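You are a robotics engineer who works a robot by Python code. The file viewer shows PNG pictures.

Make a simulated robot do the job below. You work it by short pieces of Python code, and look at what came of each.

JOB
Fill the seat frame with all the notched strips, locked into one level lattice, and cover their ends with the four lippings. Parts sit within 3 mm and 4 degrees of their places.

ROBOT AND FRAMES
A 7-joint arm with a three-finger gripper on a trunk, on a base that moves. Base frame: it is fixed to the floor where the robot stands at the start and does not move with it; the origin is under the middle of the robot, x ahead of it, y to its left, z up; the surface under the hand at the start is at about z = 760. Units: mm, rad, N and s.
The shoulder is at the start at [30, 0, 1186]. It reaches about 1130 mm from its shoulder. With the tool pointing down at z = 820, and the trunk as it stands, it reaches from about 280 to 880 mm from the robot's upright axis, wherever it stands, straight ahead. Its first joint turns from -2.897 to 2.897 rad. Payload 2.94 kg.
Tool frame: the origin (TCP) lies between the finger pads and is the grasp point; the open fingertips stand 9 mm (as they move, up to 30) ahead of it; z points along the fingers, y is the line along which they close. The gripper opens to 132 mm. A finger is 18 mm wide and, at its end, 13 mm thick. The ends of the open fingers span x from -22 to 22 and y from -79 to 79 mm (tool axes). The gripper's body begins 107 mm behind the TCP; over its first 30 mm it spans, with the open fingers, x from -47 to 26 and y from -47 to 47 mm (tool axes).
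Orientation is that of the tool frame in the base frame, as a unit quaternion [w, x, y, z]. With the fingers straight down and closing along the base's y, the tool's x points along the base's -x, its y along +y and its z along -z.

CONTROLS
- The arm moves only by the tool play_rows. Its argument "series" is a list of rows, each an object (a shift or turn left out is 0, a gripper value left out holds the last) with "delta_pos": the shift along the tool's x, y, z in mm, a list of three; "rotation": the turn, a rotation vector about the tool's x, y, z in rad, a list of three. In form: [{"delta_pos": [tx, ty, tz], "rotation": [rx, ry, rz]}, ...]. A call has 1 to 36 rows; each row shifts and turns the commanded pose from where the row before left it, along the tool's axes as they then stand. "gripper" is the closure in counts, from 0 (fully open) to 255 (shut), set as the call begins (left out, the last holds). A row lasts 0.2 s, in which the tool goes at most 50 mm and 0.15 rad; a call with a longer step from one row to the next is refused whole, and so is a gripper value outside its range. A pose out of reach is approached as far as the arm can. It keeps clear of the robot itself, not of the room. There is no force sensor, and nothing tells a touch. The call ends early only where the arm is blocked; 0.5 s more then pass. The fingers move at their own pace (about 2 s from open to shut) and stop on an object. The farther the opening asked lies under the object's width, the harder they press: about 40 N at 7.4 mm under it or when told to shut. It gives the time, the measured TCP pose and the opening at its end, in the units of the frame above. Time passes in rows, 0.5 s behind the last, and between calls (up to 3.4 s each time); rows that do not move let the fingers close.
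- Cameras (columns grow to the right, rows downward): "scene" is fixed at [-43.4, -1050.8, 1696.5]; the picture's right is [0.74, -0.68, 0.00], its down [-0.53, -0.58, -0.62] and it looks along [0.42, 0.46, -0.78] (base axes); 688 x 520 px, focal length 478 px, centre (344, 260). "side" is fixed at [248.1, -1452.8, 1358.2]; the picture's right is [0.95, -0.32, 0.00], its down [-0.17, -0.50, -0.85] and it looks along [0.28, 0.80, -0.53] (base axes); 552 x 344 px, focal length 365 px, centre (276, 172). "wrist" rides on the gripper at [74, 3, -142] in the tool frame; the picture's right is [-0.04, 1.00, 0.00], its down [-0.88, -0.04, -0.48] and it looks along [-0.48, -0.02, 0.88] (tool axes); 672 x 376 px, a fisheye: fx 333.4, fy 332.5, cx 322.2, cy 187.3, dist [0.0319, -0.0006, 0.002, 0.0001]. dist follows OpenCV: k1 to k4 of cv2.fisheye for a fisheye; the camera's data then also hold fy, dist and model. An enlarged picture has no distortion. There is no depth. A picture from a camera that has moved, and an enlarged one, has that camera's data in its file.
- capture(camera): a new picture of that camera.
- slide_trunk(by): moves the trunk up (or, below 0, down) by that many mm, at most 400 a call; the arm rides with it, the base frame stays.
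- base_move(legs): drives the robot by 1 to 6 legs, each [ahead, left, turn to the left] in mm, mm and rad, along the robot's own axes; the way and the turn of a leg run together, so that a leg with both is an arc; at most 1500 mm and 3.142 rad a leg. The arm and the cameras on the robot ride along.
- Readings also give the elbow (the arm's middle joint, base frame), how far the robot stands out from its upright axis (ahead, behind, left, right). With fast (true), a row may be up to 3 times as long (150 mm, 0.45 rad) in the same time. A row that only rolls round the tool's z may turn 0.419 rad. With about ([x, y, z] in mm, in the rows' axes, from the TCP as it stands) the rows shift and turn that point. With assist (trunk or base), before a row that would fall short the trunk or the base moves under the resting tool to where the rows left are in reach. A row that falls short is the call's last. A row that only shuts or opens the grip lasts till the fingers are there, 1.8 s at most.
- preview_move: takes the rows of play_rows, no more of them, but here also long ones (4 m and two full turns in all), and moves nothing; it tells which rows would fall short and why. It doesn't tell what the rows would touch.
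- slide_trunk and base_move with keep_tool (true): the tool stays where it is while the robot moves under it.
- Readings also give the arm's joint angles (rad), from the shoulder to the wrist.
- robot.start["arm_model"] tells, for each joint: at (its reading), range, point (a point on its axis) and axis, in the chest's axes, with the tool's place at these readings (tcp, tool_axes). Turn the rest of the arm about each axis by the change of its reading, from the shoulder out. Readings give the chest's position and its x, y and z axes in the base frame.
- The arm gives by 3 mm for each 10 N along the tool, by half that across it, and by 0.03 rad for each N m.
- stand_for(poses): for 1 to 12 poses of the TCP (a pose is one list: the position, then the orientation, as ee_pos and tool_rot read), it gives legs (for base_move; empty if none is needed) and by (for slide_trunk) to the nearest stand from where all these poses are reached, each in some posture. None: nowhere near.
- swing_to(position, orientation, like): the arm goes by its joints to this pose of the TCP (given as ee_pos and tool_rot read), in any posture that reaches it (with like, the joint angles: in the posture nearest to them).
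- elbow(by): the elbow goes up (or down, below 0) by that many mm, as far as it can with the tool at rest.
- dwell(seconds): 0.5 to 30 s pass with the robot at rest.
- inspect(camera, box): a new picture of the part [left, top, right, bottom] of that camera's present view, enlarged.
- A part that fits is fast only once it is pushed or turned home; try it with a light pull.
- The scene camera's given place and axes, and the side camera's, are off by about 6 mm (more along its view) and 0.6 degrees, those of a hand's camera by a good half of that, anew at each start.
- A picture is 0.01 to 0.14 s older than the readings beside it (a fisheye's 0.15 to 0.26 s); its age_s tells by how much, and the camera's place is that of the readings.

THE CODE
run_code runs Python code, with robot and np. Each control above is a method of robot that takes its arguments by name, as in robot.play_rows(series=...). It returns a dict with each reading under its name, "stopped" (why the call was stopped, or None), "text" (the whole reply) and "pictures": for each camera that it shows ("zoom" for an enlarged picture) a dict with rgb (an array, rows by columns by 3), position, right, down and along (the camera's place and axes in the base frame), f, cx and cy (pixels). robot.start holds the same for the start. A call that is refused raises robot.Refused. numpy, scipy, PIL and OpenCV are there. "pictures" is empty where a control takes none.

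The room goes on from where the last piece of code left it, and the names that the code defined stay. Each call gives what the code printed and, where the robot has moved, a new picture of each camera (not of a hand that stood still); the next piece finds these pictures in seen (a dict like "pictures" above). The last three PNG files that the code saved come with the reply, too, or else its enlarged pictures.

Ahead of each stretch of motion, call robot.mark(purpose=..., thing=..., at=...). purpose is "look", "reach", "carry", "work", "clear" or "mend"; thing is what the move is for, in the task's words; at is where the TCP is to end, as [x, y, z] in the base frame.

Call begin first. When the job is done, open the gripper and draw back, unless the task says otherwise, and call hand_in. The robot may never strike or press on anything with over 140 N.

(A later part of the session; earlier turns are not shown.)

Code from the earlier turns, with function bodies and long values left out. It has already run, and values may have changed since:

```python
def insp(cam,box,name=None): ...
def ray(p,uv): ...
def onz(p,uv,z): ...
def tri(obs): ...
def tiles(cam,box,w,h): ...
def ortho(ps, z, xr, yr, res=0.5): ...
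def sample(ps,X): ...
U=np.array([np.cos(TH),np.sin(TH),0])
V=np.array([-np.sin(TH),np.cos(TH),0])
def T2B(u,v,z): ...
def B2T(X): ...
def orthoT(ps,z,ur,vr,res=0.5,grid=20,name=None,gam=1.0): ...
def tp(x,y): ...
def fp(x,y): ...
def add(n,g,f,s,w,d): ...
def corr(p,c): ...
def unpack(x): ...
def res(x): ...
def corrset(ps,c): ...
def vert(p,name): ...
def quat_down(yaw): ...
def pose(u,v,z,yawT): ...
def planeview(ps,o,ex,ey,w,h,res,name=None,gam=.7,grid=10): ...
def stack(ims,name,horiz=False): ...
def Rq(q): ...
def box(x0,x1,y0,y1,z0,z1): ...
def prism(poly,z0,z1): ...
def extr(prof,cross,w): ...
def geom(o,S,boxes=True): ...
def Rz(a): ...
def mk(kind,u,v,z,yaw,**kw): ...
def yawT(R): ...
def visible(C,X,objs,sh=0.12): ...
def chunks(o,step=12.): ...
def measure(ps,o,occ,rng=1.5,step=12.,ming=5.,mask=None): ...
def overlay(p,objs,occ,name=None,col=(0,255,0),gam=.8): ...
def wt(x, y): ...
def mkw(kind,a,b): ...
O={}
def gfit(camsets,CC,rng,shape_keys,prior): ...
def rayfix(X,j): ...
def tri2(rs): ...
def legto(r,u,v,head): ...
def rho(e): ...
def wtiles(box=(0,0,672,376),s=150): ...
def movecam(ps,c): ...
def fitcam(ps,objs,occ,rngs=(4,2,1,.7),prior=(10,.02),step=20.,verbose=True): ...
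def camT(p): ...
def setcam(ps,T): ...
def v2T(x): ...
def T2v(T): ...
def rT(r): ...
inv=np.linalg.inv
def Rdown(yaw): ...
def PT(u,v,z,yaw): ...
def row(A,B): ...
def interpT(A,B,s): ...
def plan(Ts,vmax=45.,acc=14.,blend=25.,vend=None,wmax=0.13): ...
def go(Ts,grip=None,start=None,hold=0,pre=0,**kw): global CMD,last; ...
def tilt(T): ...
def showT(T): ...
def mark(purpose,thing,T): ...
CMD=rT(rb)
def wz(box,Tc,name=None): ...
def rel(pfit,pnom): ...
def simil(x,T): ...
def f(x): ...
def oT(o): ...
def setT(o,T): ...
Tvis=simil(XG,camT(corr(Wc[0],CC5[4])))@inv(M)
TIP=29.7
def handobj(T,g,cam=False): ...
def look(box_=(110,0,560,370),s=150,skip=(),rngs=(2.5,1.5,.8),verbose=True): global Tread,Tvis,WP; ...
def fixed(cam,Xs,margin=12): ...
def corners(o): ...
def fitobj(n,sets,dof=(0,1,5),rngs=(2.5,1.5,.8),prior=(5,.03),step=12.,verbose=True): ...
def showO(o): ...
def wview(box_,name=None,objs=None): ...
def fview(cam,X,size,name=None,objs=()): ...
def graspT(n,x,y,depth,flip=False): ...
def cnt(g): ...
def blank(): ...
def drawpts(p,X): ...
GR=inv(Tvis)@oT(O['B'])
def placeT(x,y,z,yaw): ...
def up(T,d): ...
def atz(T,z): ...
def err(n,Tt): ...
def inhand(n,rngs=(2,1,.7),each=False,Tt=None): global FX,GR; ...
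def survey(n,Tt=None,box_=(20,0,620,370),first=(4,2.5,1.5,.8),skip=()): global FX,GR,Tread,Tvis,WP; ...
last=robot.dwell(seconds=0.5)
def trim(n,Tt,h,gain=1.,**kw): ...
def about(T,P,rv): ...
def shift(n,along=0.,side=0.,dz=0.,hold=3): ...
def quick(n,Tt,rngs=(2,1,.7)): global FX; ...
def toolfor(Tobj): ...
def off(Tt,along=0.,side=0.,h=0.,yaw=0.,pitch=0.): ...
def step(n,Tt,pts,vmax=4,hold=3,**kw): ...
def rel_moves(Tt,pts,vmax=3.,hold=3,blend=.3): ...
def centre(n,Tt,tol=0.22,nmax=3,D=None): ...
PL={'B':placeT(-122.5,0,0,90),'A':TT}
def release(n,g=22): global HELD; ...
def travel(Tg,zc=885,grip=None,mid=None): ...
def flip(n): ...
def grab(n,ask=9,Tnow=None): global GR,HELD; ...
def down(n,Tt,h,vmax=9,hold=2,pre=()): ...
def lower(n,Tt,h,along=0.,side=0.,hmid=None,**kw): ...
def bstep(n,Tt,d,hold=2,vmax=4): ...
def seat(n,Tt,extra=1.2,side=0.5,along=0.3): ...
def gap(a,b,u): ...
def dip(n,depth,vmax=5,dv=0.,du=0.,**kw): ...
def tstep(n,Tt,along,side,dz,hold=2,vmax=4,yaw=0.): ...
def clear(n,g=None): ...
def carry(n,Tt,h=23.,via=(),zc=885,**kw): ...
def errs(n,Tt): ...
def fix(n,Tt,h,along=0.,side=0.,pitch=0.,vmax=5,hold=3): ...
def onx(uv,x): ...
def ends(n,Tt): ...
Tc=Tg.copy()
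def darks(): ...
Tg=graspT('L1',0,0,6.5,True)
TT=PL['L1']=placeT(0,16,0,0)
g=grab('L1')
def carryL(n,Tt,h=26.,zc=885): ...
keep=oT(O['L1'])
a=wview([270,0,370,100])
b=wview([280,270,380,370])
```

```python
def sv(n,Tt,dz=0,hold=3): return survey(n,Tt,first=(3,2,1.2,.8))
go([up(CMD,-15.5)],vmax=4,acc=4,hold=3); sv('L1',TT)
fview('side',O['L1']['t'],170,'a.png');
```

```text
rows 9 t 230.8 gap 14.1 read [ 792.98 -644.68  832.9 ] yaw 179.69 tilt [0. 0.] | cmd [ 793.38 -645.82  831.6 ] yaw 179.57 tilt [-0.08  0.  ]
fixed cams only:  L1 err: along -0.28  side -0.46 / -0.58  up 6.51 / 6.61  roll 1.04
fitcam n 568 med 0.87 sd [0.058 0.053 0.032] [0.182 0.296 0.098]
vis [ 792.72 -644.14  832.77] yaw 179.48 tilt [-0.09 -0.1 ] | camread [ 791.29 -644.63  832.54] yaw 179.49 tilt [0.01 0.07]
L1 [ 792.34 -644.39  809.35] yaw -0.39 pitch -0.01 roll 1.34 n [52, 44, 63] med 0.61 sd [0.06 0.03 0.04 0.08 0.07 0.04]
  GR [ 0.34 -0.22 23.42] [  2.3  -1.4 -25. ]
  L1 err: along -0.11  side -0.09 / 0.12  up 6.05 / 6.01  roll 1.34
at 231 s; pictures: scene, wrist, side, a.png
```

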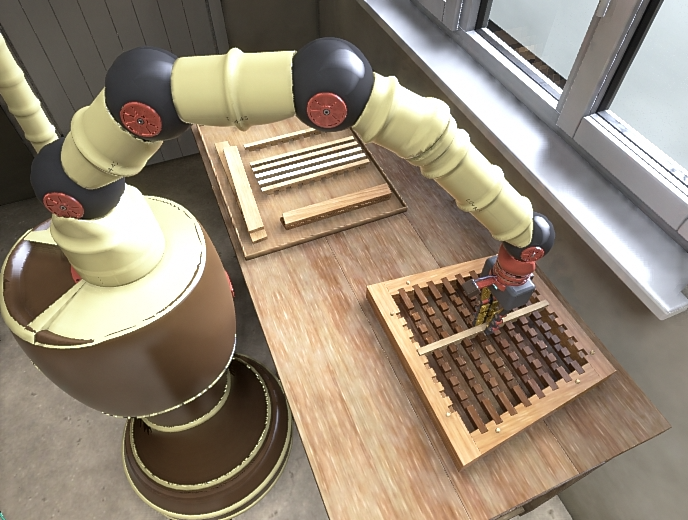

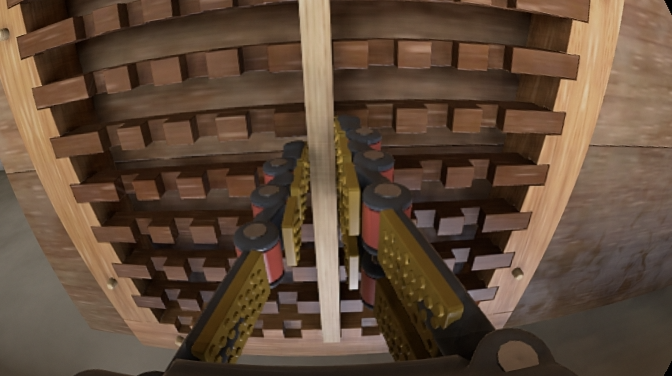

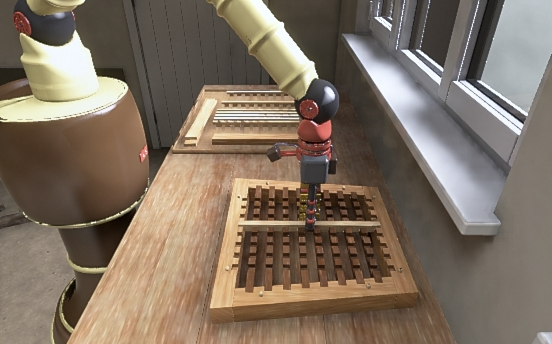

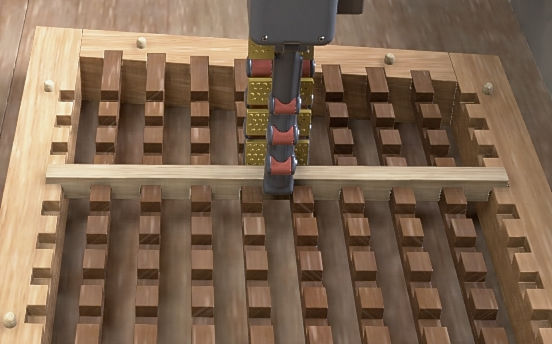

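```python
mark('clear','notched strip (light)',up(CMD,12)); HELD=None
go([up(CMD,0.8)],grip=cnt(20),vmax=1,hold=2)
go([up(CMD,11)],vmax=8,hold=3)
setT(O['L1'],TT)
look(box_=(20,0,620,370),skip=('L1',))
FX=[fixed('scene',corners(O['L1'])),fixed('side',corners(O['L1']))]
fview('side',O['L1']['t'],170,'a.png'); 
for h in (0,3,6):
    setT(O['L1'],up(TT,h)); fitobj('L1',[WP]+FX,dof=range(6),rngs=(2,1,.7),prior=(3,.02)); err('L1',TT)
for n in 'BAHFCDGE': quick(n,PL[n])
```

```text
rows 3 t 232.0 gap 20.4 read [ 792.88 -644.39  834.6 ] yaw 179.69 tilt [-0.13  0.09] | cmd [ 793.38 -645.82  832.4 ] yaw 179.57 tilt [-0.08  0.  ]
rows 6 t 233.4 gap 20.4 read [ 792.74 -645.5   846.  ] yaw 179.69 tilt [-0.13  0.09] | cmd [ 793.38 -645.82  843.4 ] yaw 179.57 tilt [-0.08  0.  ]
fitcam n 435 med 0.98 sd [0.075 0.061 0.039] [0.23  0.366 0.116]
vis [ 793.29 -643.52  845.35] yaw 179.47 tilt [-0.17 -0.05] | camread [ 791.98 -645.    845.93] yaw 179.55 tilt [-0.08  0.06]
L1 [ 792.3  -644.21  803.02] yaw -0.36 pitch -0.00 roll 1.11 n [56, 50, 59] med 0.61 sd [0.06 0.02 0.04 0.08 0.06 0.04]
  L1 err: along -0.15  side 0.02 / 0.39  up -0.30 / -0.30  roll 1.11
L1 [ 792.3  -644.21  803.02] yaw -0.36 pitch 0.00 roll 1.10 n [56, 50, 60] med 0.59 sd [0.06 0.02 0.04 0.08 0.06 0.04]
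  L1 err: along -0.15  side 0.02 / 0.39  up -0.30 / -0.29  roll 1.10
L1 [ 792.27 -643.98  806.94] yaw -0.42 pitch -0.69 roll -2.36 n [41, 26, 32] med 0.61 sd [0.08 0.03 0.11 0.23 0.15 0.05]
  L1 err: along -0.18  side 0.42 / 0.44  up 5.55 / 1.70  roll -2.36
  B err: along -0.06  side 0.20 / 0.36  up 0.05 / 0.30  roll -0.06
  A err: along -0.08  side 0.36 / 0.12  up 0.37 / 0.02  roll 0.48
  H err: along -0.04  side 0.34 / 0.30  up -0.04 / 0.12  roll 0.28
  F err: along -0.07  side -0.03 / 0.46  up 0.01 / 0.24  roll 0.31
  C err: along -0.14  side -0.08 / 0.42  up -0.09 / 0.22  roll 0.42
  D err: along -0.16  side 0.36 / 0.39  up 0.10 / 0.36  roll 0.26
  G err: along -0.21  side -0.07 / 0.52  up -0.01 / 0.39  roll 0.31
  E err: along -0.19  side 0.27 / 0.41  up 0.01 / 0.32  roll 0.20
at 233 s; pictures: scene, wrist, side, a.png
```

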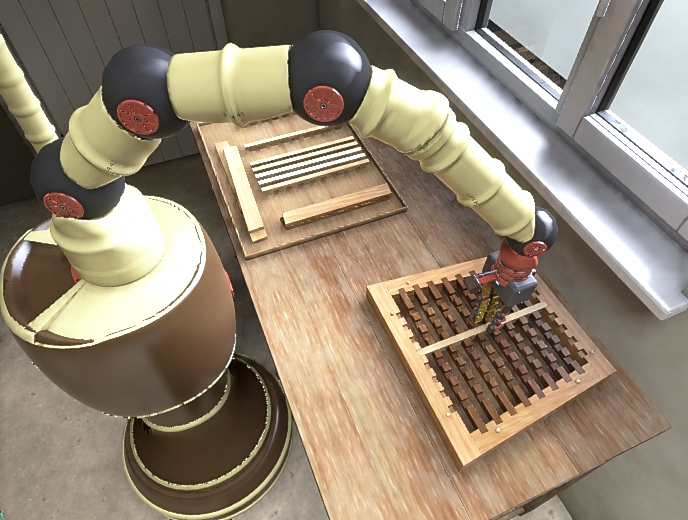

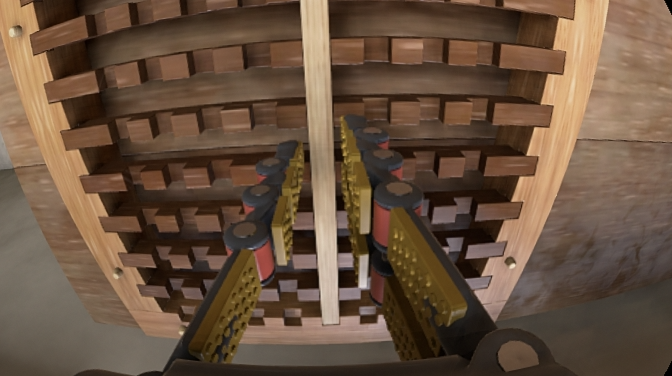

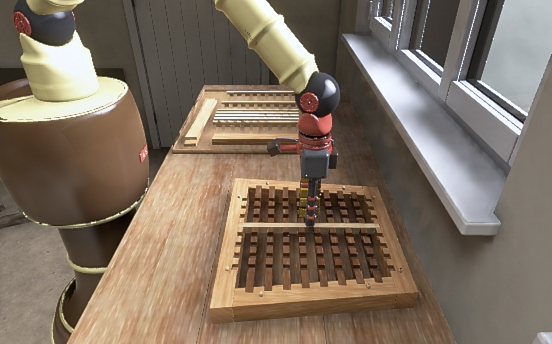

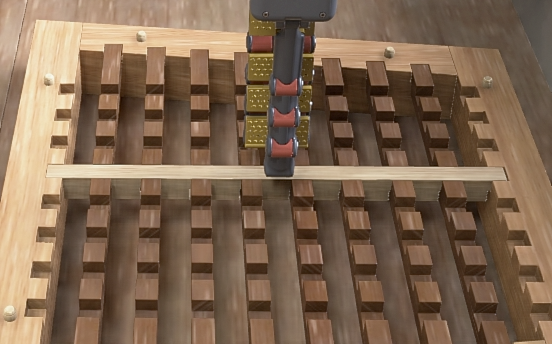

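```python
def settle_fit(n,Tt):
    setT(O[n],Tt); FX=[fixed('scene',corners(O[n])),fixed('side',corners(O[n]))]
    fitobj(n,FX,dof=(0,1,2,4,5),rngs=(2.5,1.5,.7),prior=(2,.005),verbose=True); err(n,Tt)
def toL(n,y):
    fitobj(n,[fixed('scene',corners(O[n])),fixed('side',corners(O[n]))],rngs=(2,1,.7))
    Tg=graspT(n,0,y,-6,True); Tc=Tg.copy(); Tc[:3,3]+=2.0*U-0.5*V
    mark('reach','notched strip (light)',graspT(n,0,y,6.5,True))
    travel(Tc); look(); return clear(n)
setT(O['L1'],TT)
y=toL('L6',2.0); settle_fit('L1',PL['L1']); wview([250,80,410,240],'a.png');
```

```text
L6 [640.38  78.28 784.52] yaw -0.30 pitch 0.00 roll 0.00 n [64, 51] med 0.21 sd [0.12 0.05 0.08]
rows 27 t 239.7 gap 20.4 read [639.95  81.07 822.8 ] yaw 179.69 tilt [-0.11 -0.02] | cmd [642.4   79.78 820.22] yaw 179.70 tilt [0. 0.]
fitcam n 211 med 0.48 sd [0.088 0.096 0.06 ] [0.467 0.402 0.157]
vis [639.08  80.6  823.21] yaw 179.48 tilt [-0.15  0.01] | camread [639.69  80.96 823.71] yaw 179.57 tilt [-0.1   0.07]
  tip in L6 x -1.4 y 2.31 h 9.0  pad clear left 5.51 right 0.89
L1 [ 791.98 -644.63  803.51] yaw -0.36 pitch -0.02 roll 0.00 n [65, 73] med 0.34 sd [0.06 0.04 0.06 0.09 0.06]
  L1 err: along -0.46  side -0.41 / -0.04  up 0.25 / 0.14  roll 0.00
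at 240 s; pictures: scene, wrist, side, a.png
```

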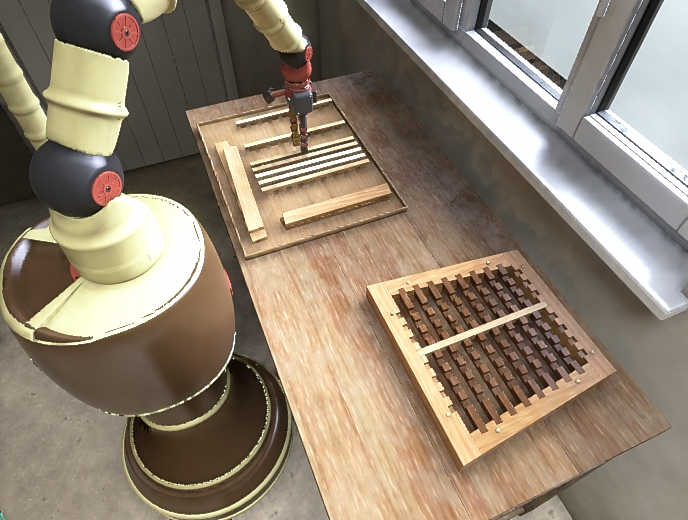

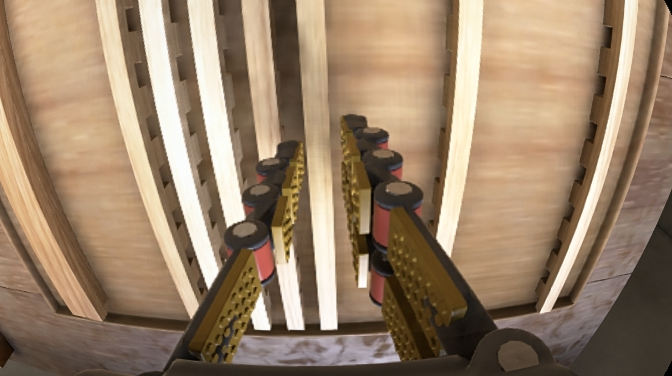

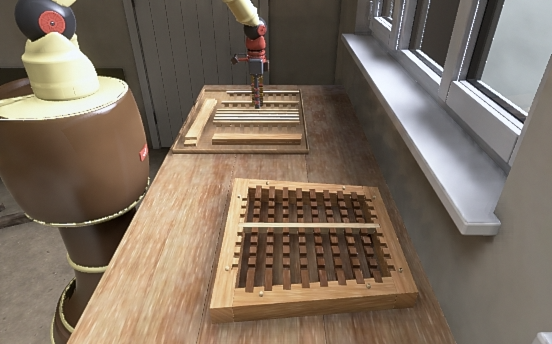

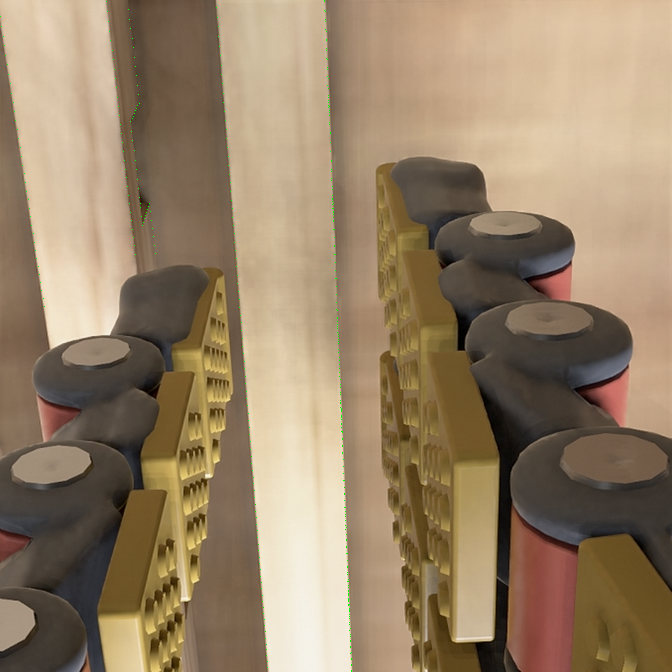

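```python
def padpos():
    im=insp('wrist',[250,80,410,240])['rgb'].astype(float); R_,G_,B_=im[...,0],im[...,1],im[...,2]
    m=(B_<0.62*G_)&(G_>0.72*R_)&(G_>25); out=[]
    for (y0,y1,x0,x1) in ((275,320,150,330),(170,215,300,470)):
        xs=np.nonzero(m[y0:y1,x0:x1])[1]; out.append(np.median(xs)+x0 if len(xs)>50 else np.nan)
    return np.array(out)
def takeL(n,y,depth=6.5):
    p0=padpos(); yy=clear(n); dv=y-yy; q=(Tvis[:3,3]-O[n]['t'])@U
    A=up(CMD,min(0,(O[n]['t'][2]+2.5+TIP)-Tvis[2,3])); B=up(CMD,(O[n]['t'][2]-depth+TIP)-Tvis[2,3])
    for T in (A,B): T[:3,3]+=(dv*.8 if abs(dv)>.45 else 0)*V-(q if abs(q)>2 else 0)*U
    go([A,B],vmax=5,acc=5,hold=2,blend=1); look(); clear(n); p1=padpos(); print('pads',p0,p1)
    d=O[n]['t'][2]+TIP-Tvis[2,3]
    if not (np.all(abs(p1-p0)<12) and 4.5<d<9): wview([250,80,410,240],'a.png'); return False
    mark('carry','notched strip (light)',up(PL[n],30))
    return 12<grab(n)<16
def alignL(n,Tt,along=-0.25,side=-0.2):
    Th=up(toolfor(Tt),25.); Th[:3,3]+=0.6*U-1.0*V
    go([atz(CMD,870),atz(Th,885),Th],blend=35,hold=5,acc=11); survey(n,Tt)
    keepw=errs(n,Tt); quick(n,Tt); a,s_,z,yw,pt=errs(n,Tt); s_=(s_+keepw[1])/2
    rel_moves(Tt,[(along-a,side-s_,22.5-z,-yw if abs(yw)>.27 else 0,-pt if abs(pt)>.4 else 0)],vmax=4,hold=4); sv(n,Tt)
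TT=PL['L6']=placeT(0,48,0,0)
if takeL('L6',2.1): alignL('L6',TT)
blank()
```

```text
tip in L6 x -1.4 y 2.31 h 9.0  pad clear left 5.51 right 0.89
rows 7 t 241.2 gap 20.4 read [640.54  81.49 809.2 ] yaw 179.69 tilt [-0.09 -0.13] | cmd [642.4   79.78 804.74] yaw 179.70 tilt [0. 0.]
fitcam n 181 med 0.58 sd [0.122 0.148 0.071] [0.811 0.671 0.189]
vis [639.44  80.42 807.61] yaw 179.47 tilt [-0.09 -0.03] | camread [639.18  80.57 806.7 ] yaw 179.50 tilt [-0.11  0.01]
  tip in L6 x -1.0 y 2.12 h -6.6  pad clear left 5.32 right 1.08
pads [218. 386.] [218. 385.]
rows 2 t 242.6 gap 14.5 read [640.75  82.1  809.1 ] yaw -179.84 tilt [-0.09 -0.13] | cmd [642.4   79.78 804.74] yaw 179.70 tilt [0. 0.]
rows 28 t 248.9 gap 13.8 read [ 790.78 -612.99  851.2 ] yaw 179.58 tilt [-0.04  0.23] | cmd [ 792.33 -613.4   851.4 ] yaw 179.57 tilt [-0.09  0.  ]
fixed cams only:  L6 err: along -1.24  side 0.11 / 0.08  up 25.96 / 26.55  roll -1.57
fitcam n 606 med 0.34 sd [0.052 0.04  0.028] [0.15  0.244 0.076]
vis [ 790.19 -614.04  851.94] yaw 179.59 tilt [-0.03  0.21] | camread [ 790.41 -612.45  851.8 ] yaw 179.59 tilt [-0.02  0.11]
L6 [ 791.42 -612.34  829.62] yaw -0.44 pitch 0.11 roll -1.72 n [6, 65, 91] med 0.45 sd [0.05 0.04 0.05 0.1  0.07 0.05]
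  GR [-1.24  1.62 22.33] [-0.6 -2.5 33.7]
  L6 err: along -1.27  side 0.10 / 0.02  up 26.00 / 26.61  roll -1.72
  L6 err: along -1.24  side 0.13 / 0.06  up 25.96 / 26.57  roll -1.72
rows 7 t 250.4 gap 13.8 read [ 792.96 -613.17  849.  ] yaw 179.58 tilt [-0.04  0.23] | cmd [ 793.31 -613.69  847.64] yaw 179.57 tilt [-0.09  0.  ]
fixed cams only:  L6 err: along 1.05  side -0.31 / -0.24  up 23.27 / 23.94  roll -1.57
fitcam n 589 med 0.36 sd [0.052 0.041 0.03 ] [0.153 0.253 0.079]
vis [ 792.48 -612.7   849.  ] yaw 179.59 tilt [-0.04  0.2 ] | camread [ 793.41 -612.07  849.79] yaw 179.58 tilt [-0.03  0.09]
L6 [ 793.82 -612.59  826.81] yaw -0.39 pitch 0.10 roll -1.59 n [32, 73, 91] med 0.38 sd [0.05 0.02 0.04 0.1  0.06 0.04]
  GR [-1.36  0.03 22.18] [ 0.3 -2.5 31.2]
  L6 err: along 1.14  side -0.27 / -0.08  up 23.23 / 23.77  roll -1.59
at 250 s; pictures: scene, wrist, side, z.png
```

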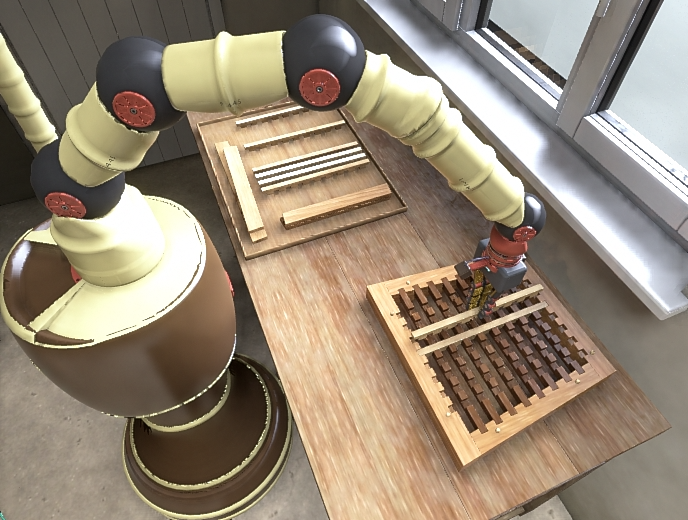

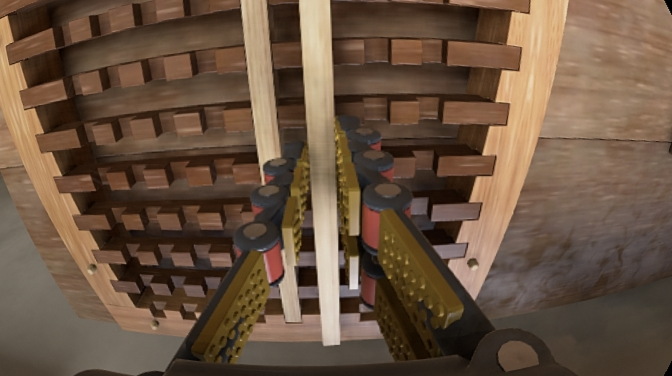

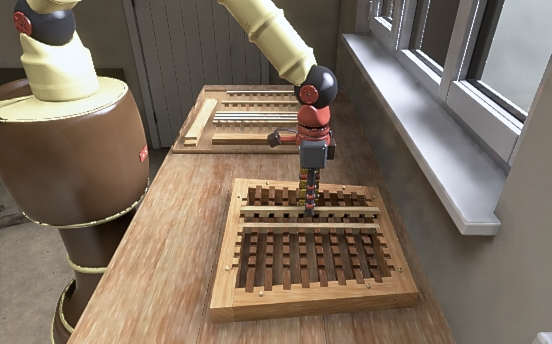

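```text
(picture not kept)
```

```python
def grab(n,ask=9,Tnow=None):
    global GR,HELD
    Tn=Tvis if Tnow is None else Tnow
    if O[n]['R'][:,0]@Tn[:3,0]>0: flip(n)
    go([],grip=cnt(ask),hold=3)
    GR=inv(Tn)@oT(O[n]); GR[1,3]=0.; x=GR[:3,0].copy(); x[1]=0; x/=np.linalg.norm(x); GR[:3,0]=x; GR[:3,1]=[0,1,0]; GR[:3,2]=np.cross(x,[0,1,0]); HELD=n
    return last['finger_gap']
rel_moves(TT,[(-0.9,0.3,-1.5,0)],vmax=3,hold=4); sv('L6',TT); blank()
```

```text
rows 6 t 251.7 gap 13.8 read [ 793.23 -613.93  847.7 ] yaw 179.58 tilt [-0.04  0.23] | cmd [ 792.41 -613.38  846.14] yaw 179.57 tilt [-0.09  0.  ]
fixed cams only:  L6 err: along 0.90  side -0.47 / -0.45  up 21.42 / 22.16  roll -1.56
fitcam n 592 med 0.35 sd [0.052 0.04  0.03 ] [0.151 0.254 0.079]
vis [ 792.23 -612.77  847.24] yaw 179.60 tilt [-0.04  0.21] | camread [ 792.15 -612.22  846.15] yaw 179.58 tilt [0.02 0.14]
L6 [ 793.71 -612.69  824.92] yaw -0.38 pitch 0.09 roll -1.67 n [32, 73, 92] med 0.52 sd [0.05 0.02 0.04 0.1  0.06 0.04]
  GR [-1.49  0.   22.33] [ 0.4 -2.3 32.9]
  L6 err: along 1.02  side -0.42 / -0.13  up 21.36 / 21.85  roll -1.67
at 252 s; pictures: scene, wrist, side, z.png
```

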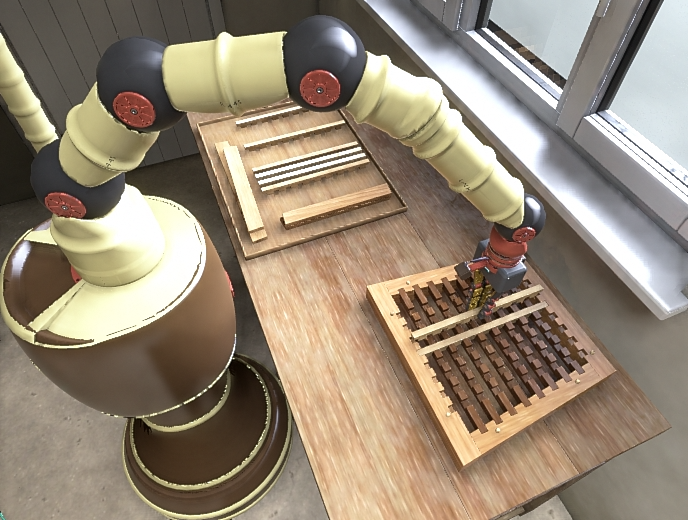

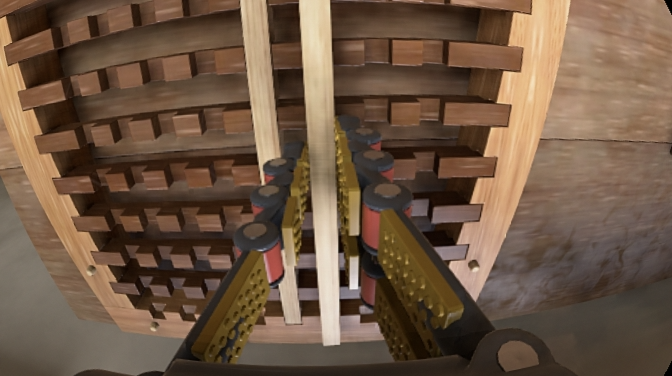

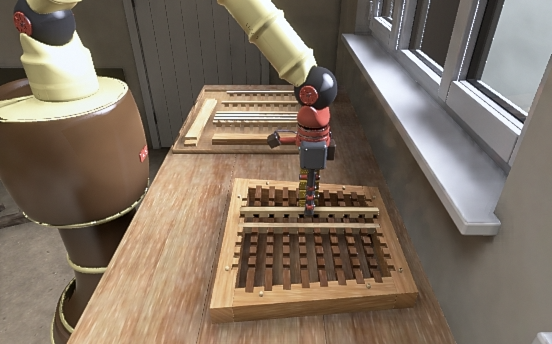

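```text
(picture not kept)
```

```python
rel_moves(TT,[(-0.7,0.4,-0.3,0)],vmax=3,hold=4); sv('L6',TT); blank()
```

```text
rows 6 t 253.0 gap 13.8 read [ 791.77 -611.9   845.4 ] yaw 179.58 tilt [-0.04  0.23] | cmd [ 791.72 -612.97  845.84] yaw 179.57 tilt [-0.09  0.  ]
fixed cams only:  L6 err: along -0.46  side 0.31 / 0.36  up 20.95 / 21.60  roll -1.59
fitcam n 591 med 0.35 sd [0.05 0.04 0.03] [0.151 0.242 0.079]
vis [ 790.87 -612.02  846.69] yaw 179.59 tilt [-0.05  0.22] | camread [ 789.88 -613.47  846.04] yaw 179.60 tilt [-0.14  0.14]
L6 [ 792.3  -611.92  824.44] yaw -0.38 pitch 0.08 roll -1.71 n [32, 73, 91] med 0.43 sd [0.05 0.02 0.04 0.1  0.06 0.04]
  GR [-1.45  0.02 22.25] [ 0.5 -2.3 33.5]
  L6 err: along -0.39  side 0.35 / 0.62  up 20.89 / 21.35  roll -1.71
at 253 s; pictures: scene, wrist, side, z.png
```

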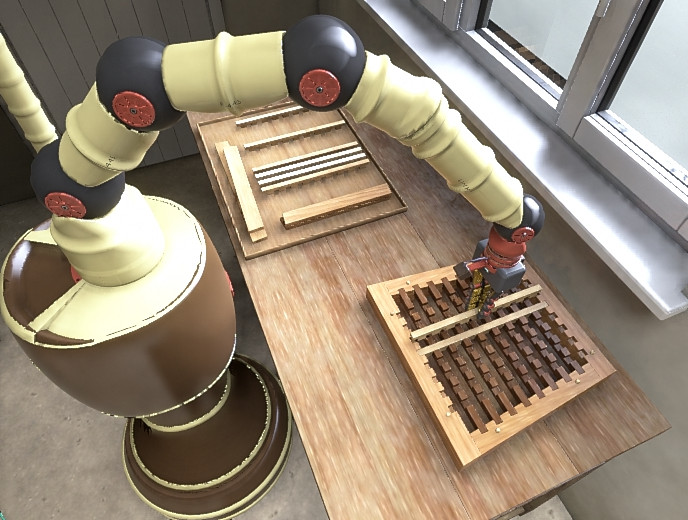

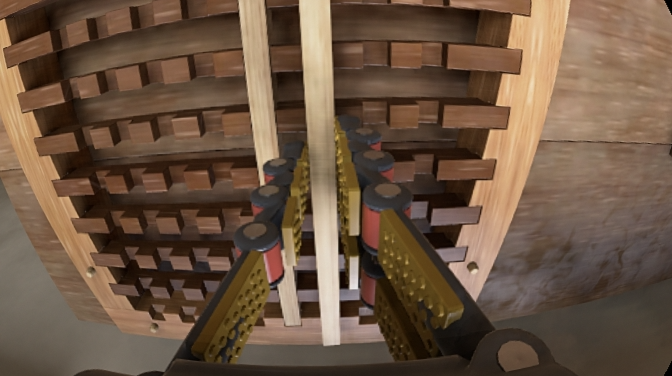

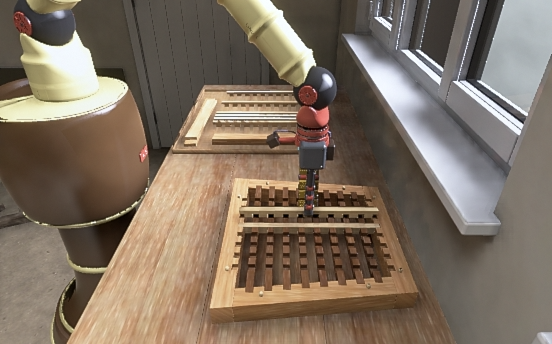

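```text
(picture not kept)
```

```python
def insertL(n,Tt,da=0.,ds=0.):
    z=errs(n,Tt)[2]; h=TIP-0.6-GR[2,3]+0.6
    rel_moves(Tt,[(da,ds,-1,0),(da,ds,h-z,0)],vmax=4,hold=3,blend=.5); sv(n,Tt); a,b=ends(n,Tt); return max(a[2],b[2])<8.6
print(insertL('L6',TT)); fview('side',O['L6']['t'],170,'a.png');
```

```text
rows 8 t 254.7 gap 13.8 read [ 791.61 -613.23  834.5 ] yaw 179.58 tilt [-0.04  0.23] | cmd [ 791.72 -612.97  832.17] yaw 179.57 tilt [-0.09  0.  ]
fixed cams only:  L6 err: along -0.19  side 0.37 / 0.48  up 6.99 / 7.84  roll -1.27
fitcam n 576 med 0.40 sd [0.056 0.038 0.031] [0.151 0.293 0.089]
vis [ 790.73 -611.97  832.91] yaw 179.64 tilt [-0.03  0.22] | camread [ 791.18 -612.1   833.39] yaw 179.63 tilt [-0.02  0.24]
L6 [ 792.63 -611.89  810.64] yaw -0.34 pitch 0.09 roll -1.11 n [32, 52, 68] med 0.32 sd [0.05 0.02 0.04 0.12 0.06 0.04]
  GR [-1.91  0.01 22.26] [ 0.4 -2.1 23.2]
  L6 err: along -0.07  side 0.28 / 0.75  up 7.08 / 7.57  roll -1.11
True
at 255 s; pictures: scene, wrist, side, a.png
```

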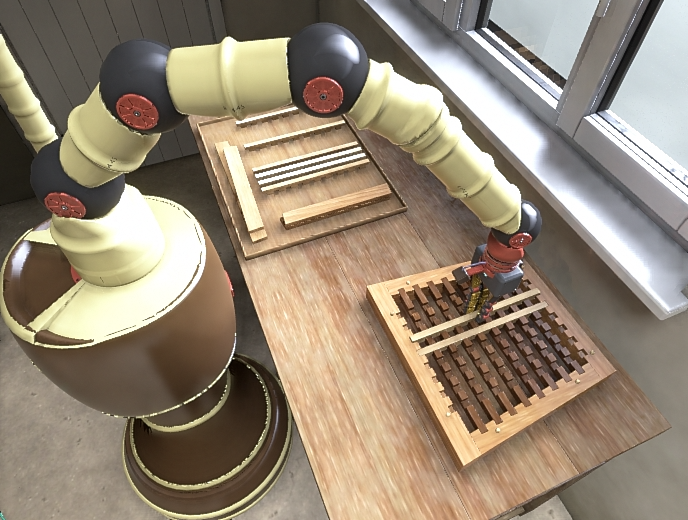

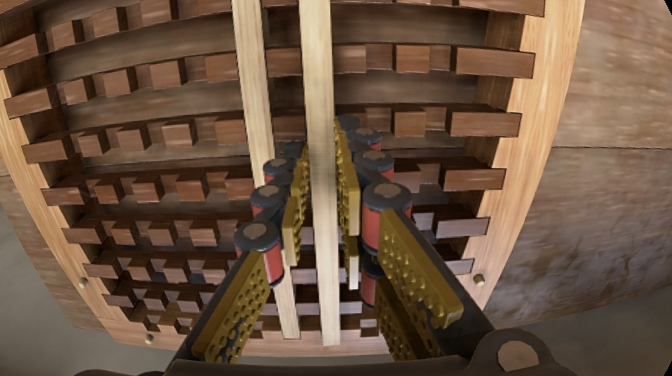

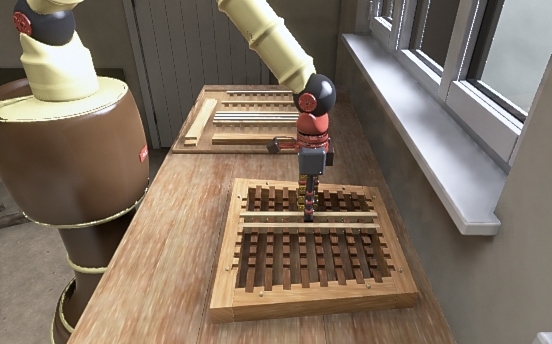

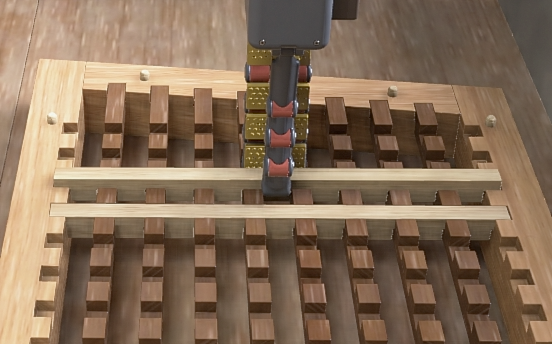

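```python
def dropL(n,Tt):
    global HELD
    mark('clear','notched strip (light)',up(CMD,50)); HELD=None
    go([up(CMD,0.8)],grip=cnt(20),vmax=1,hold=3)
    settle_fit(n,Tt); a,b=ends(n,Tt); return max(abs(a[2]),abs(b[2]))<0.9
ok=dropL('L6',TT); fview('side',O['L6']['t'],170,'a.png'); print(ok)
if ok: toL('L5',2.0)
```

```text
rows 4 t 256.1 gap 19.9 read [ 790.83 -610.75  835.1 ] yaw 179.58 tilt [-0.19  0.43] | cmd [ 791.72 -612.97  832.97] yaw 179.57 tilt [-0.09  0.  ]
L6 [ 792.35 -612.31  803.53] yaw -0.45 pitch -0.01 roll -0.00 n [49, 50] med 0.35 sd [0.09 0.05 0.07 0.09 0.07]
  L6 err: along -0.33  side 0.17 / 0.04  up 0.25 / 0.18  roll -0.00
True
L5 [640.13  50.55 784.53] yaw -0.38 pitch 0.00 roll 0.00 n [70, 49] med 0.26 sd [0.12 0.04 0.07]
rows 25 t 261.8 gap 20.5 read [641.95  51.75 823.4 ] yaw 179.58 tilt [-0.02  0.11] | cmd [642.14  52.05 820.23] yaw 179.62 tilt [-0. -0.]
fitcam n 179 med 0.32 sd [0.09  0.072 0.064] [0.321 0.394 0.155]
vis [642.08  54.18 822.36] yaw 179.54 tilt [-0.14  0.14] | camread [642.02  51.67 822.14] yaw 179.58 tilt [-0.07  0.03]
  tip in L5 x 1.9 y 3.72 h 8.1  pad clear left 6.97 right -0.47
at 262 s; pictures: scene, wrist, side, a.png
```

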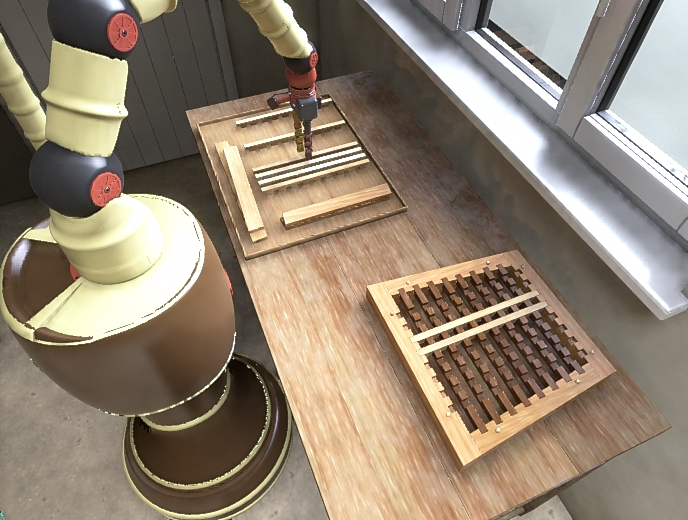

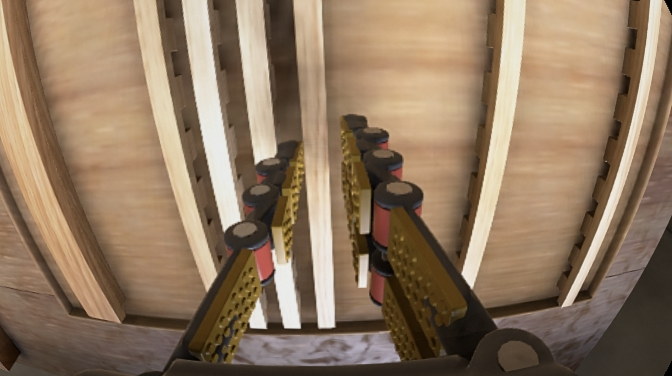

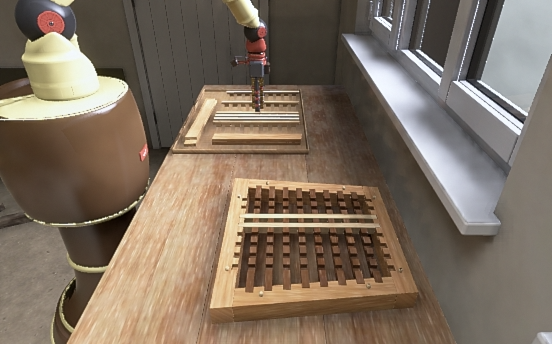

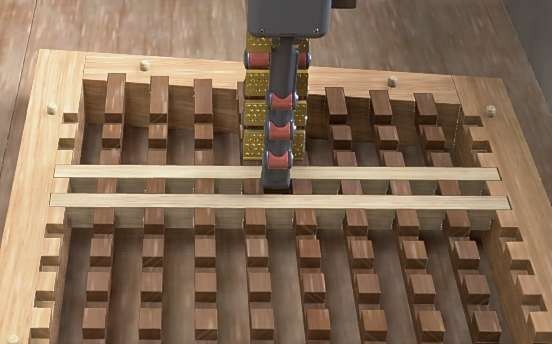

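```python
def travel(Tg,zc=885,grip=None,mid=None):
    A=atz(CMD,max(zc-10,CMD[2,3]+30)); B=atz(Tg,max(zc,Tg[2,3]+30))
    go([A]+([mid] if mid is not None else [])+[B,Tg],blend=40,hold=6,grip=grip,acc=11)
last=robot.dwell(seconds=0.5); look(); clear('L5'); blank()
```

```text
fitcam n 170 med 0.59 sd [0.094 0.076 0.065] [0.334 0.423 0.165]
vis [641.81  52.4  822.42] yaw 179.53 tilt [-0.12  0.13] | camread [641.93  51.81 822.13] yaw 179.57 tilt [-0.08  0.01]
  tip in L5 x 1.6 y 1.93 h 8.2  pad clear left 5.18 right 1.32
at 262 s; pictures: scene, wrist, side, z.png
```

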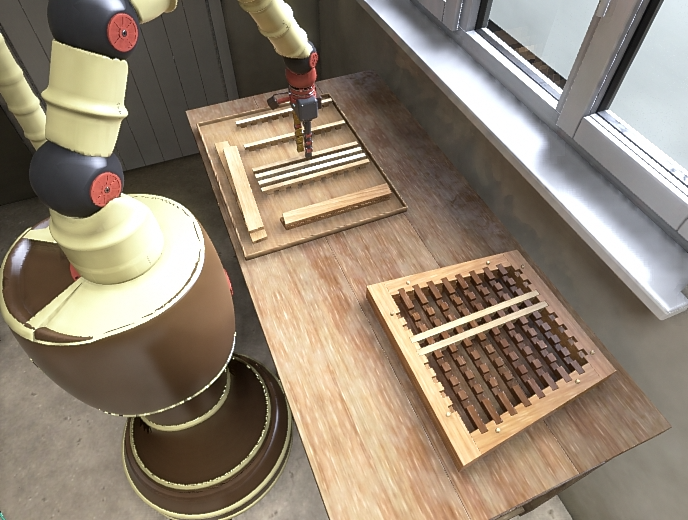

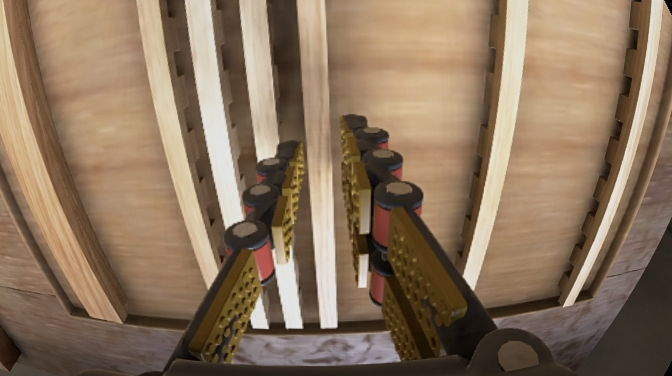

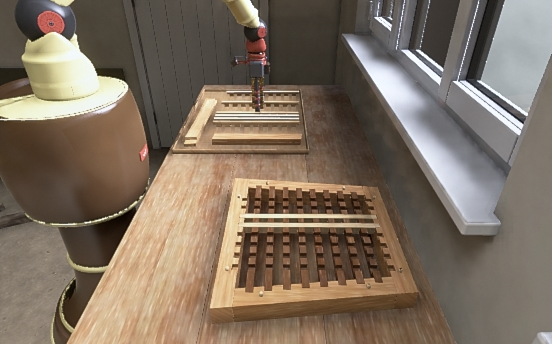

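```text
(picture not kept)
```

```python
def miderr(n,Tt):
    D=inv(Tt)@oT(O[n]); m=(D@[0,0,-9.8,1])[:3]; a,s_,z,yw,pt=errs(n,Tt); return a,m[1],z,yw,pt
def alignL(n,Tt,along=-0.2,side=-0.05,carry_=True):
    if carry_:
        Th=up(toolfor(Tt),25.); Th[:3,3]+=0.9*U-0.6*V
        go([atz(CMD,870),atz(Th,885),Th],blend=35,hold=7,acc=11); survey(n,Tt)
    for i in range(4):
        a,s_,z,yw,pt=miderr(n,Tt); da=along-a; ds=side-s_; e=abs(np.radians(yw))*160
        print('   mid: along %.2f side %.2f yaw %.2f pitch %.2f'%(a,s_,yw,pt))
        if abs(da)<0.55 and abs(ds)<0.5 and abs(yw)<0.27: return True
        g=0.85
        rel_moves(Tt,[(da*g if abs(da)>.25 else 0,ds*g if abs(ds)>.25 else 0,max(-2.5,min(0,22.3-z)),-yw if abs(yw)>=.27 else 0,-pt if abs(pt)>.45 else 0)],vmax=3,hold=4); sv(n,Tt)
    return False
TT=PL['L5']=placeT(0,80,0,0)
if takeL('L5',2.0) and alignL('L5',TT): print('inserted',insertL('L5',TT))
fview('side',O['L5']['t'],170,'a.png');
```

```text
tip in L5 x 1.6 y 1.93 h 8.2  pad clear left 5.18 right 1.32
rows 7 t 263.8 gap 20.5 read [640.93  53.73 807.8 ] yaw 179.58 tilt [-0.02  0.11] | cmd [642.14  52.05 805.53] yaw 179.62 tilt [-0. -0.]
fitcam n 155 med 0.44 sd [0.109 0.075 0.063] [0.378 0.567 0.187]
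vis [639.42  52.96 807.66] yaw 179.52 tilt [-0.12  0.05] | camread [640.14  52.68 806.82] yaw 179.57 tilt [-0.01  0.05]
  tip in L5 x -0.8 y 2.44 h -6.6  pad clear left 5.69 right 0.81
pads [217. 385.] [218. 384.]
rows 3 t 265.4 gap 14.0 read [641.34  53.45 807.8 ] yaw 179.58 tilt [-0.11 -0.02] | cmd [642.14  52.05 805.53] yaw 179.62 tilt [-0. -0.]
rows 29 t 271.9 gap 14.0 read [ 791.74 -579.77  851.6 ] yaw 179.69 tilt [-0.13  0.09] | cmd [ 793.1  -581.01  851.45] yaw 179.57 tilt [-0.12  0.  ]
fixed cams only:  L5 err: along -1.77  side 0.42 / 0.59  up 26.88 / 26.49  roll -1.34
fitcam n 620 med 0.58 sd [0.062 0.045 0.038] [0.176 0.28  0.095]
vis [ 791.68 -581.69  852.66] yaw 179.64 tilt [-0.24  0.23] | camread [ 792.58 -580.51  853.01] yaw 179.53 tilt [-0.17  0.08]
L5 [ 791.14 -579.94  830.05] yaw -0.42 pitch -0.04 roll -1.43 n [5, 75, 92] med 0.48 sd [0.05 0.05 0.05 0.1  0.07 0.06]
  GR [ 0.45  1.66 22.61] [-1.  -3.5 28.9]
  L5 err: along -1.79  side 0.44 / 0.47  up 26.86 / 26.61  roll -1.43
   mid: along -1.79 side 0.21 yaw 0.00 pitch -0.04
rows 6 t 273.2 gap 14.0 read [ 792.86 -582.02  851.3 ] yaw 179.69 tilt [-0.13  0.09] | cmd [ 794.45 -581.24  848.95] yaw 179.57 tilt [-0.12  0.  ]
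fixed cams only:  L5 err: along -1.62  side -0.25 / -0.02  up 25.35 / 24.89  roll -1.53
fitcam n 616 med 0.57 sd [0.061 0.043 0.037] [0.171 0.278 0.094]
vis [ 791.86 -580.7   850.83] yaw 179.64 tilt [-0.25  0.22] | camread [ 792.64 -579.92  849.55] yaw 179.57 tilt [-0.22  0.13]
L5 [ 791.34 -580.54  828.45] yaw -0.33 pitch -0.14 roll -1.49 n [36, 74, 93] med 0.42 sd [0.04 0.02 0.04 0.1  0.06 0.04]
  GR [ 0.42  0.07 22.39] [ 0.5 -2.  29.8]
  L5 err: along -1.59  side -0.42 / 0.14  up 25.53 / 24.74  roll -1.49
   mid: along -1.59 side -0.40 yaw 0.10 pitch -0.14
rows 6 t 274.5 gap 14.0 read [ 795.33 -580.3   849.3 ] yaw 179.69 tilt [-0.13  0.09] | cmd [ 795.63 -580.95  846.45] yaw 179.57 tilt [-0.12  0.  ]
fixed cams only:  L5 err: along 1.09  side 0.70 / 0.87  up 22.69 / 22.32  roll -1.37
fitcam n 616 med 0.56 sd [0.062 0.043 0.037] [0.172 0.29  0.095]
vis [ 794.45 -579.88  848.3 ] yaw 179.65 tilt [-0.24  0.23] | camread [ 794.44 -579.99  847.49] yaw 179.53 tilt [-0.19  0.05]
L5 [ 794.01 -579.69  825.88] yaw -0.34 pitch -0.13 roll -1.33 n [36, 74, 89] med 0.46 sd [0.05 0.02 0.04 0.1  0.06 0.04]
  GR [ 0.34  0.1  22.42] [ 0.3 -2.  27.3]
  L5 err: along 1.08  side 0.47 / 0.99  up 22.93 / 22.20  roll -1.33
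   mid: along 1.08 side 0.50 yaw 0.09 pitch -0.13
rows 6 t 275.8 gap 14.0 read [ 795.53 -582.98  847.5 ] yaw 179.69 tilt [-0.13  0.09] | cmd [ 794.54 -581.42  846.19] yaw 179.57 tilt [-0.12  0.  ]
fixed cams only:  L5 err: along 0.49  side -0.79 / -0.52  up 22.59 / 22.10  roll -1.42
fitcam n 616 med 0.57 sd [0.06  0.043 0.037] [0.172 0.28  0.094]
vis [ 793.86 -581.22  848.11] yaw 179.65 tilt [-0.24  0.21] | camread [ 794.11 -581.37  846.99] yaw 179.50 tilt [-0.26  0.18]
L5 [ 793.42 -581.06  825.66] yaw -0.32 pitch -0.15 roll -1.44 n [36, 73, 91] med 0.49 sd [0.05 0.02 0.04 0.1  0.06 0.04]
  GR [ 0.34  0.07 22.45] [ 0.5 -1.6 28.8]
  L5 err: along 0.50  side -0.96 / -0.33  up 22.77 / 21.92  roll -1.44
   mid: along 0.50 side -0.89 yaw 0.11 pitch -0.15
rows 6 t 277.1 gap 14.0 read [ 794.55 -579.3   847.7 ] yaw 179.69 tilt [-0.13  0.09] | cmd [ 793.95 -580.7   846.14] yaw 179.57 tilt [-0.12  0.  ]
fixed cams only:  L5 err: along -0.11  side 0.37 / 0.56  up 22.32 / 21.96  roll -1.49
fitcam n 610 med 0.56 sd [0.063 0.043 0.037] [0.173 0.293 0.096]
vis [ 793.35 -580.15  847.86] yaw 179.65 tilt [-0.25  0.23] | camread [ 793.03 -581.12  848.1 ] yaw 179.60 tilt [-0.26  0.08]
L5 [ 792.82 -579.97  825.49] yaw -0.33 pitch -0.13 roll -1.47 n [36, 74, 91] med 0.46 sd [0.05 0.02 0.04 0.1  0.06 0.04]
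  GR [ 0.42  0.09 22.37] [ 0.4 -2.1 29.7]
  L5 err: along -0.11  side 0.16 / 0.72  up 22.55 / 21.81  roll -1.47
at 277 s; pictures: scene, wrist, side, a.png
```

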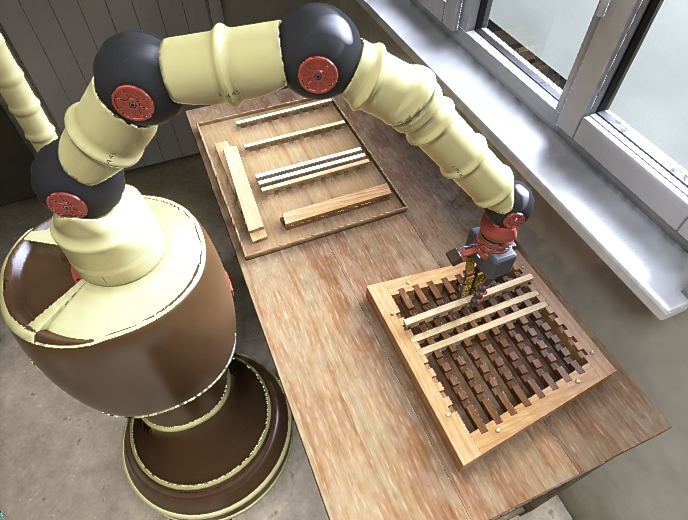

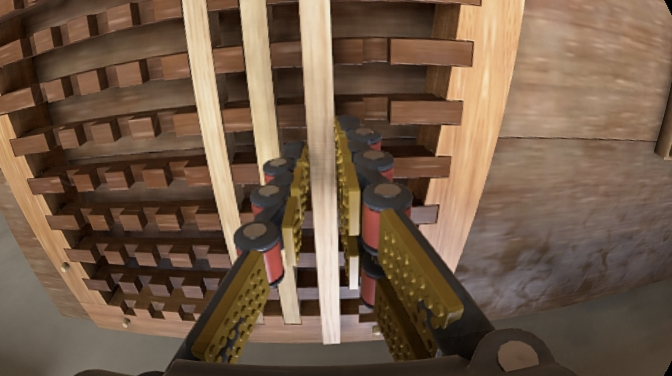

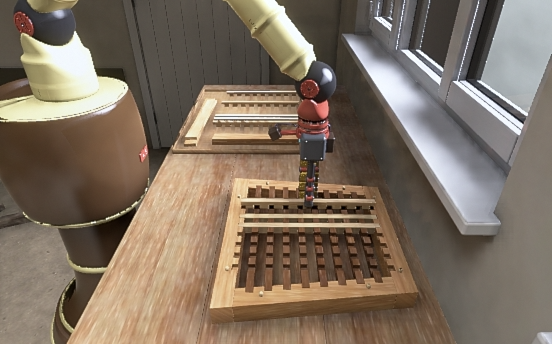

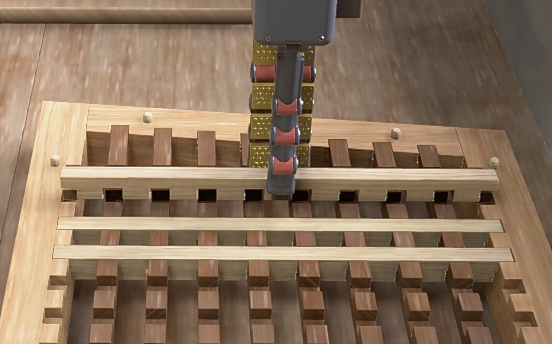

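```python
ok=insertL('L5',TT); print(ok)
if ok: ok=dropL('L5',TT)
fview('side',O['L5']['t'],170,'a.png')
if ok: toL('L4',2.0)
```

```text
rows 8 t 278.8 gap 14.0 read [ 793.52 -579.99  833.6 ] yaw 179.69 tilt [-0.13  0.09] | cmd [ 793.95 -580.7   831.3 ] yaw 179.57 tilt [-0.12  0.  ]
fixed cams only:  L5 err: along 0.10  side 0.58 / 0.51  up 7.44 / 7.40  roll -1.35
fitcam n 595 med 0.57 sd [0.068 0.041 0.038] [0.174 0.345 0.1  ]
vis [ 793.22 -580.14  833.19] yaw 179.63 tilt [-0.17  0.27] | camread [ 794.44 -579.43  833.27] yaw 179.53 tilt [-0.12  0.09]
L5 [ 793.06 -579.95  810.83] yaw -0.37 pitch -0.10 roll -1.19 n [36, 59, 66] med 0.38 sd [0.06 0.03 0.04 0.12 0.06 0.04]
  GR [ 0.1   0.09 22.35] [ 0.1 -1.3 25.4]
  L5 err: along 0.12  side 0.29 / 0.64  up 7.79 / 7.25  roll -1.19
True
rows 4 t 280.2 gap 19.9 read [ 794.73 -580.41  833.4 ] yaw 179.58 tilt [-0.15  0.21] | cmd [ 793.95 -580.7   832.1 ] yaw 179.57 tilt [-0.12  0.  ]
L5 [ 792.95 -580.2   803.62] yaw -0.42 pitch -0.02 roll 0.00 n [50, 50] med 0.35 sd [0.09 0.05 0.07 0.09 0.07]
  L5 err: along 0.02  side 0.19 / 0.24  up 0.36 / 0.25  roll 0.00
L4 [639.9   21.57 784.53] yaw -0.37 pitch 0.00 roll 0.00 n [69, 35] med 0.44 sd [0.12 0.05 0.08]
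rows 27 t 286.5 gap 20.3 read [641.21  24.76 822.3 ] yaw 179.58 tilt [-0.26  0.19] | cmd [641.91  23.07 820.23] yaw 179.63 tilt [ 0. -0.]
fitcam n 142 med 0.53 sd [0.16  0.073 0.089] [0.306 0.79  0.204]
vis [640.45  24.2  820.77] yaw 179.54 tilt [-0.39  0.1 ] | camread [640.41  22.85 821.03] yaw 179.52 tilt [-0.23  0.21]
  tip in L4 x 0.3 y 2.69 h 6.5  pad clear left 5.84 right 0.46
at 286 s; pictures: scene, wrist, side, a.png
```

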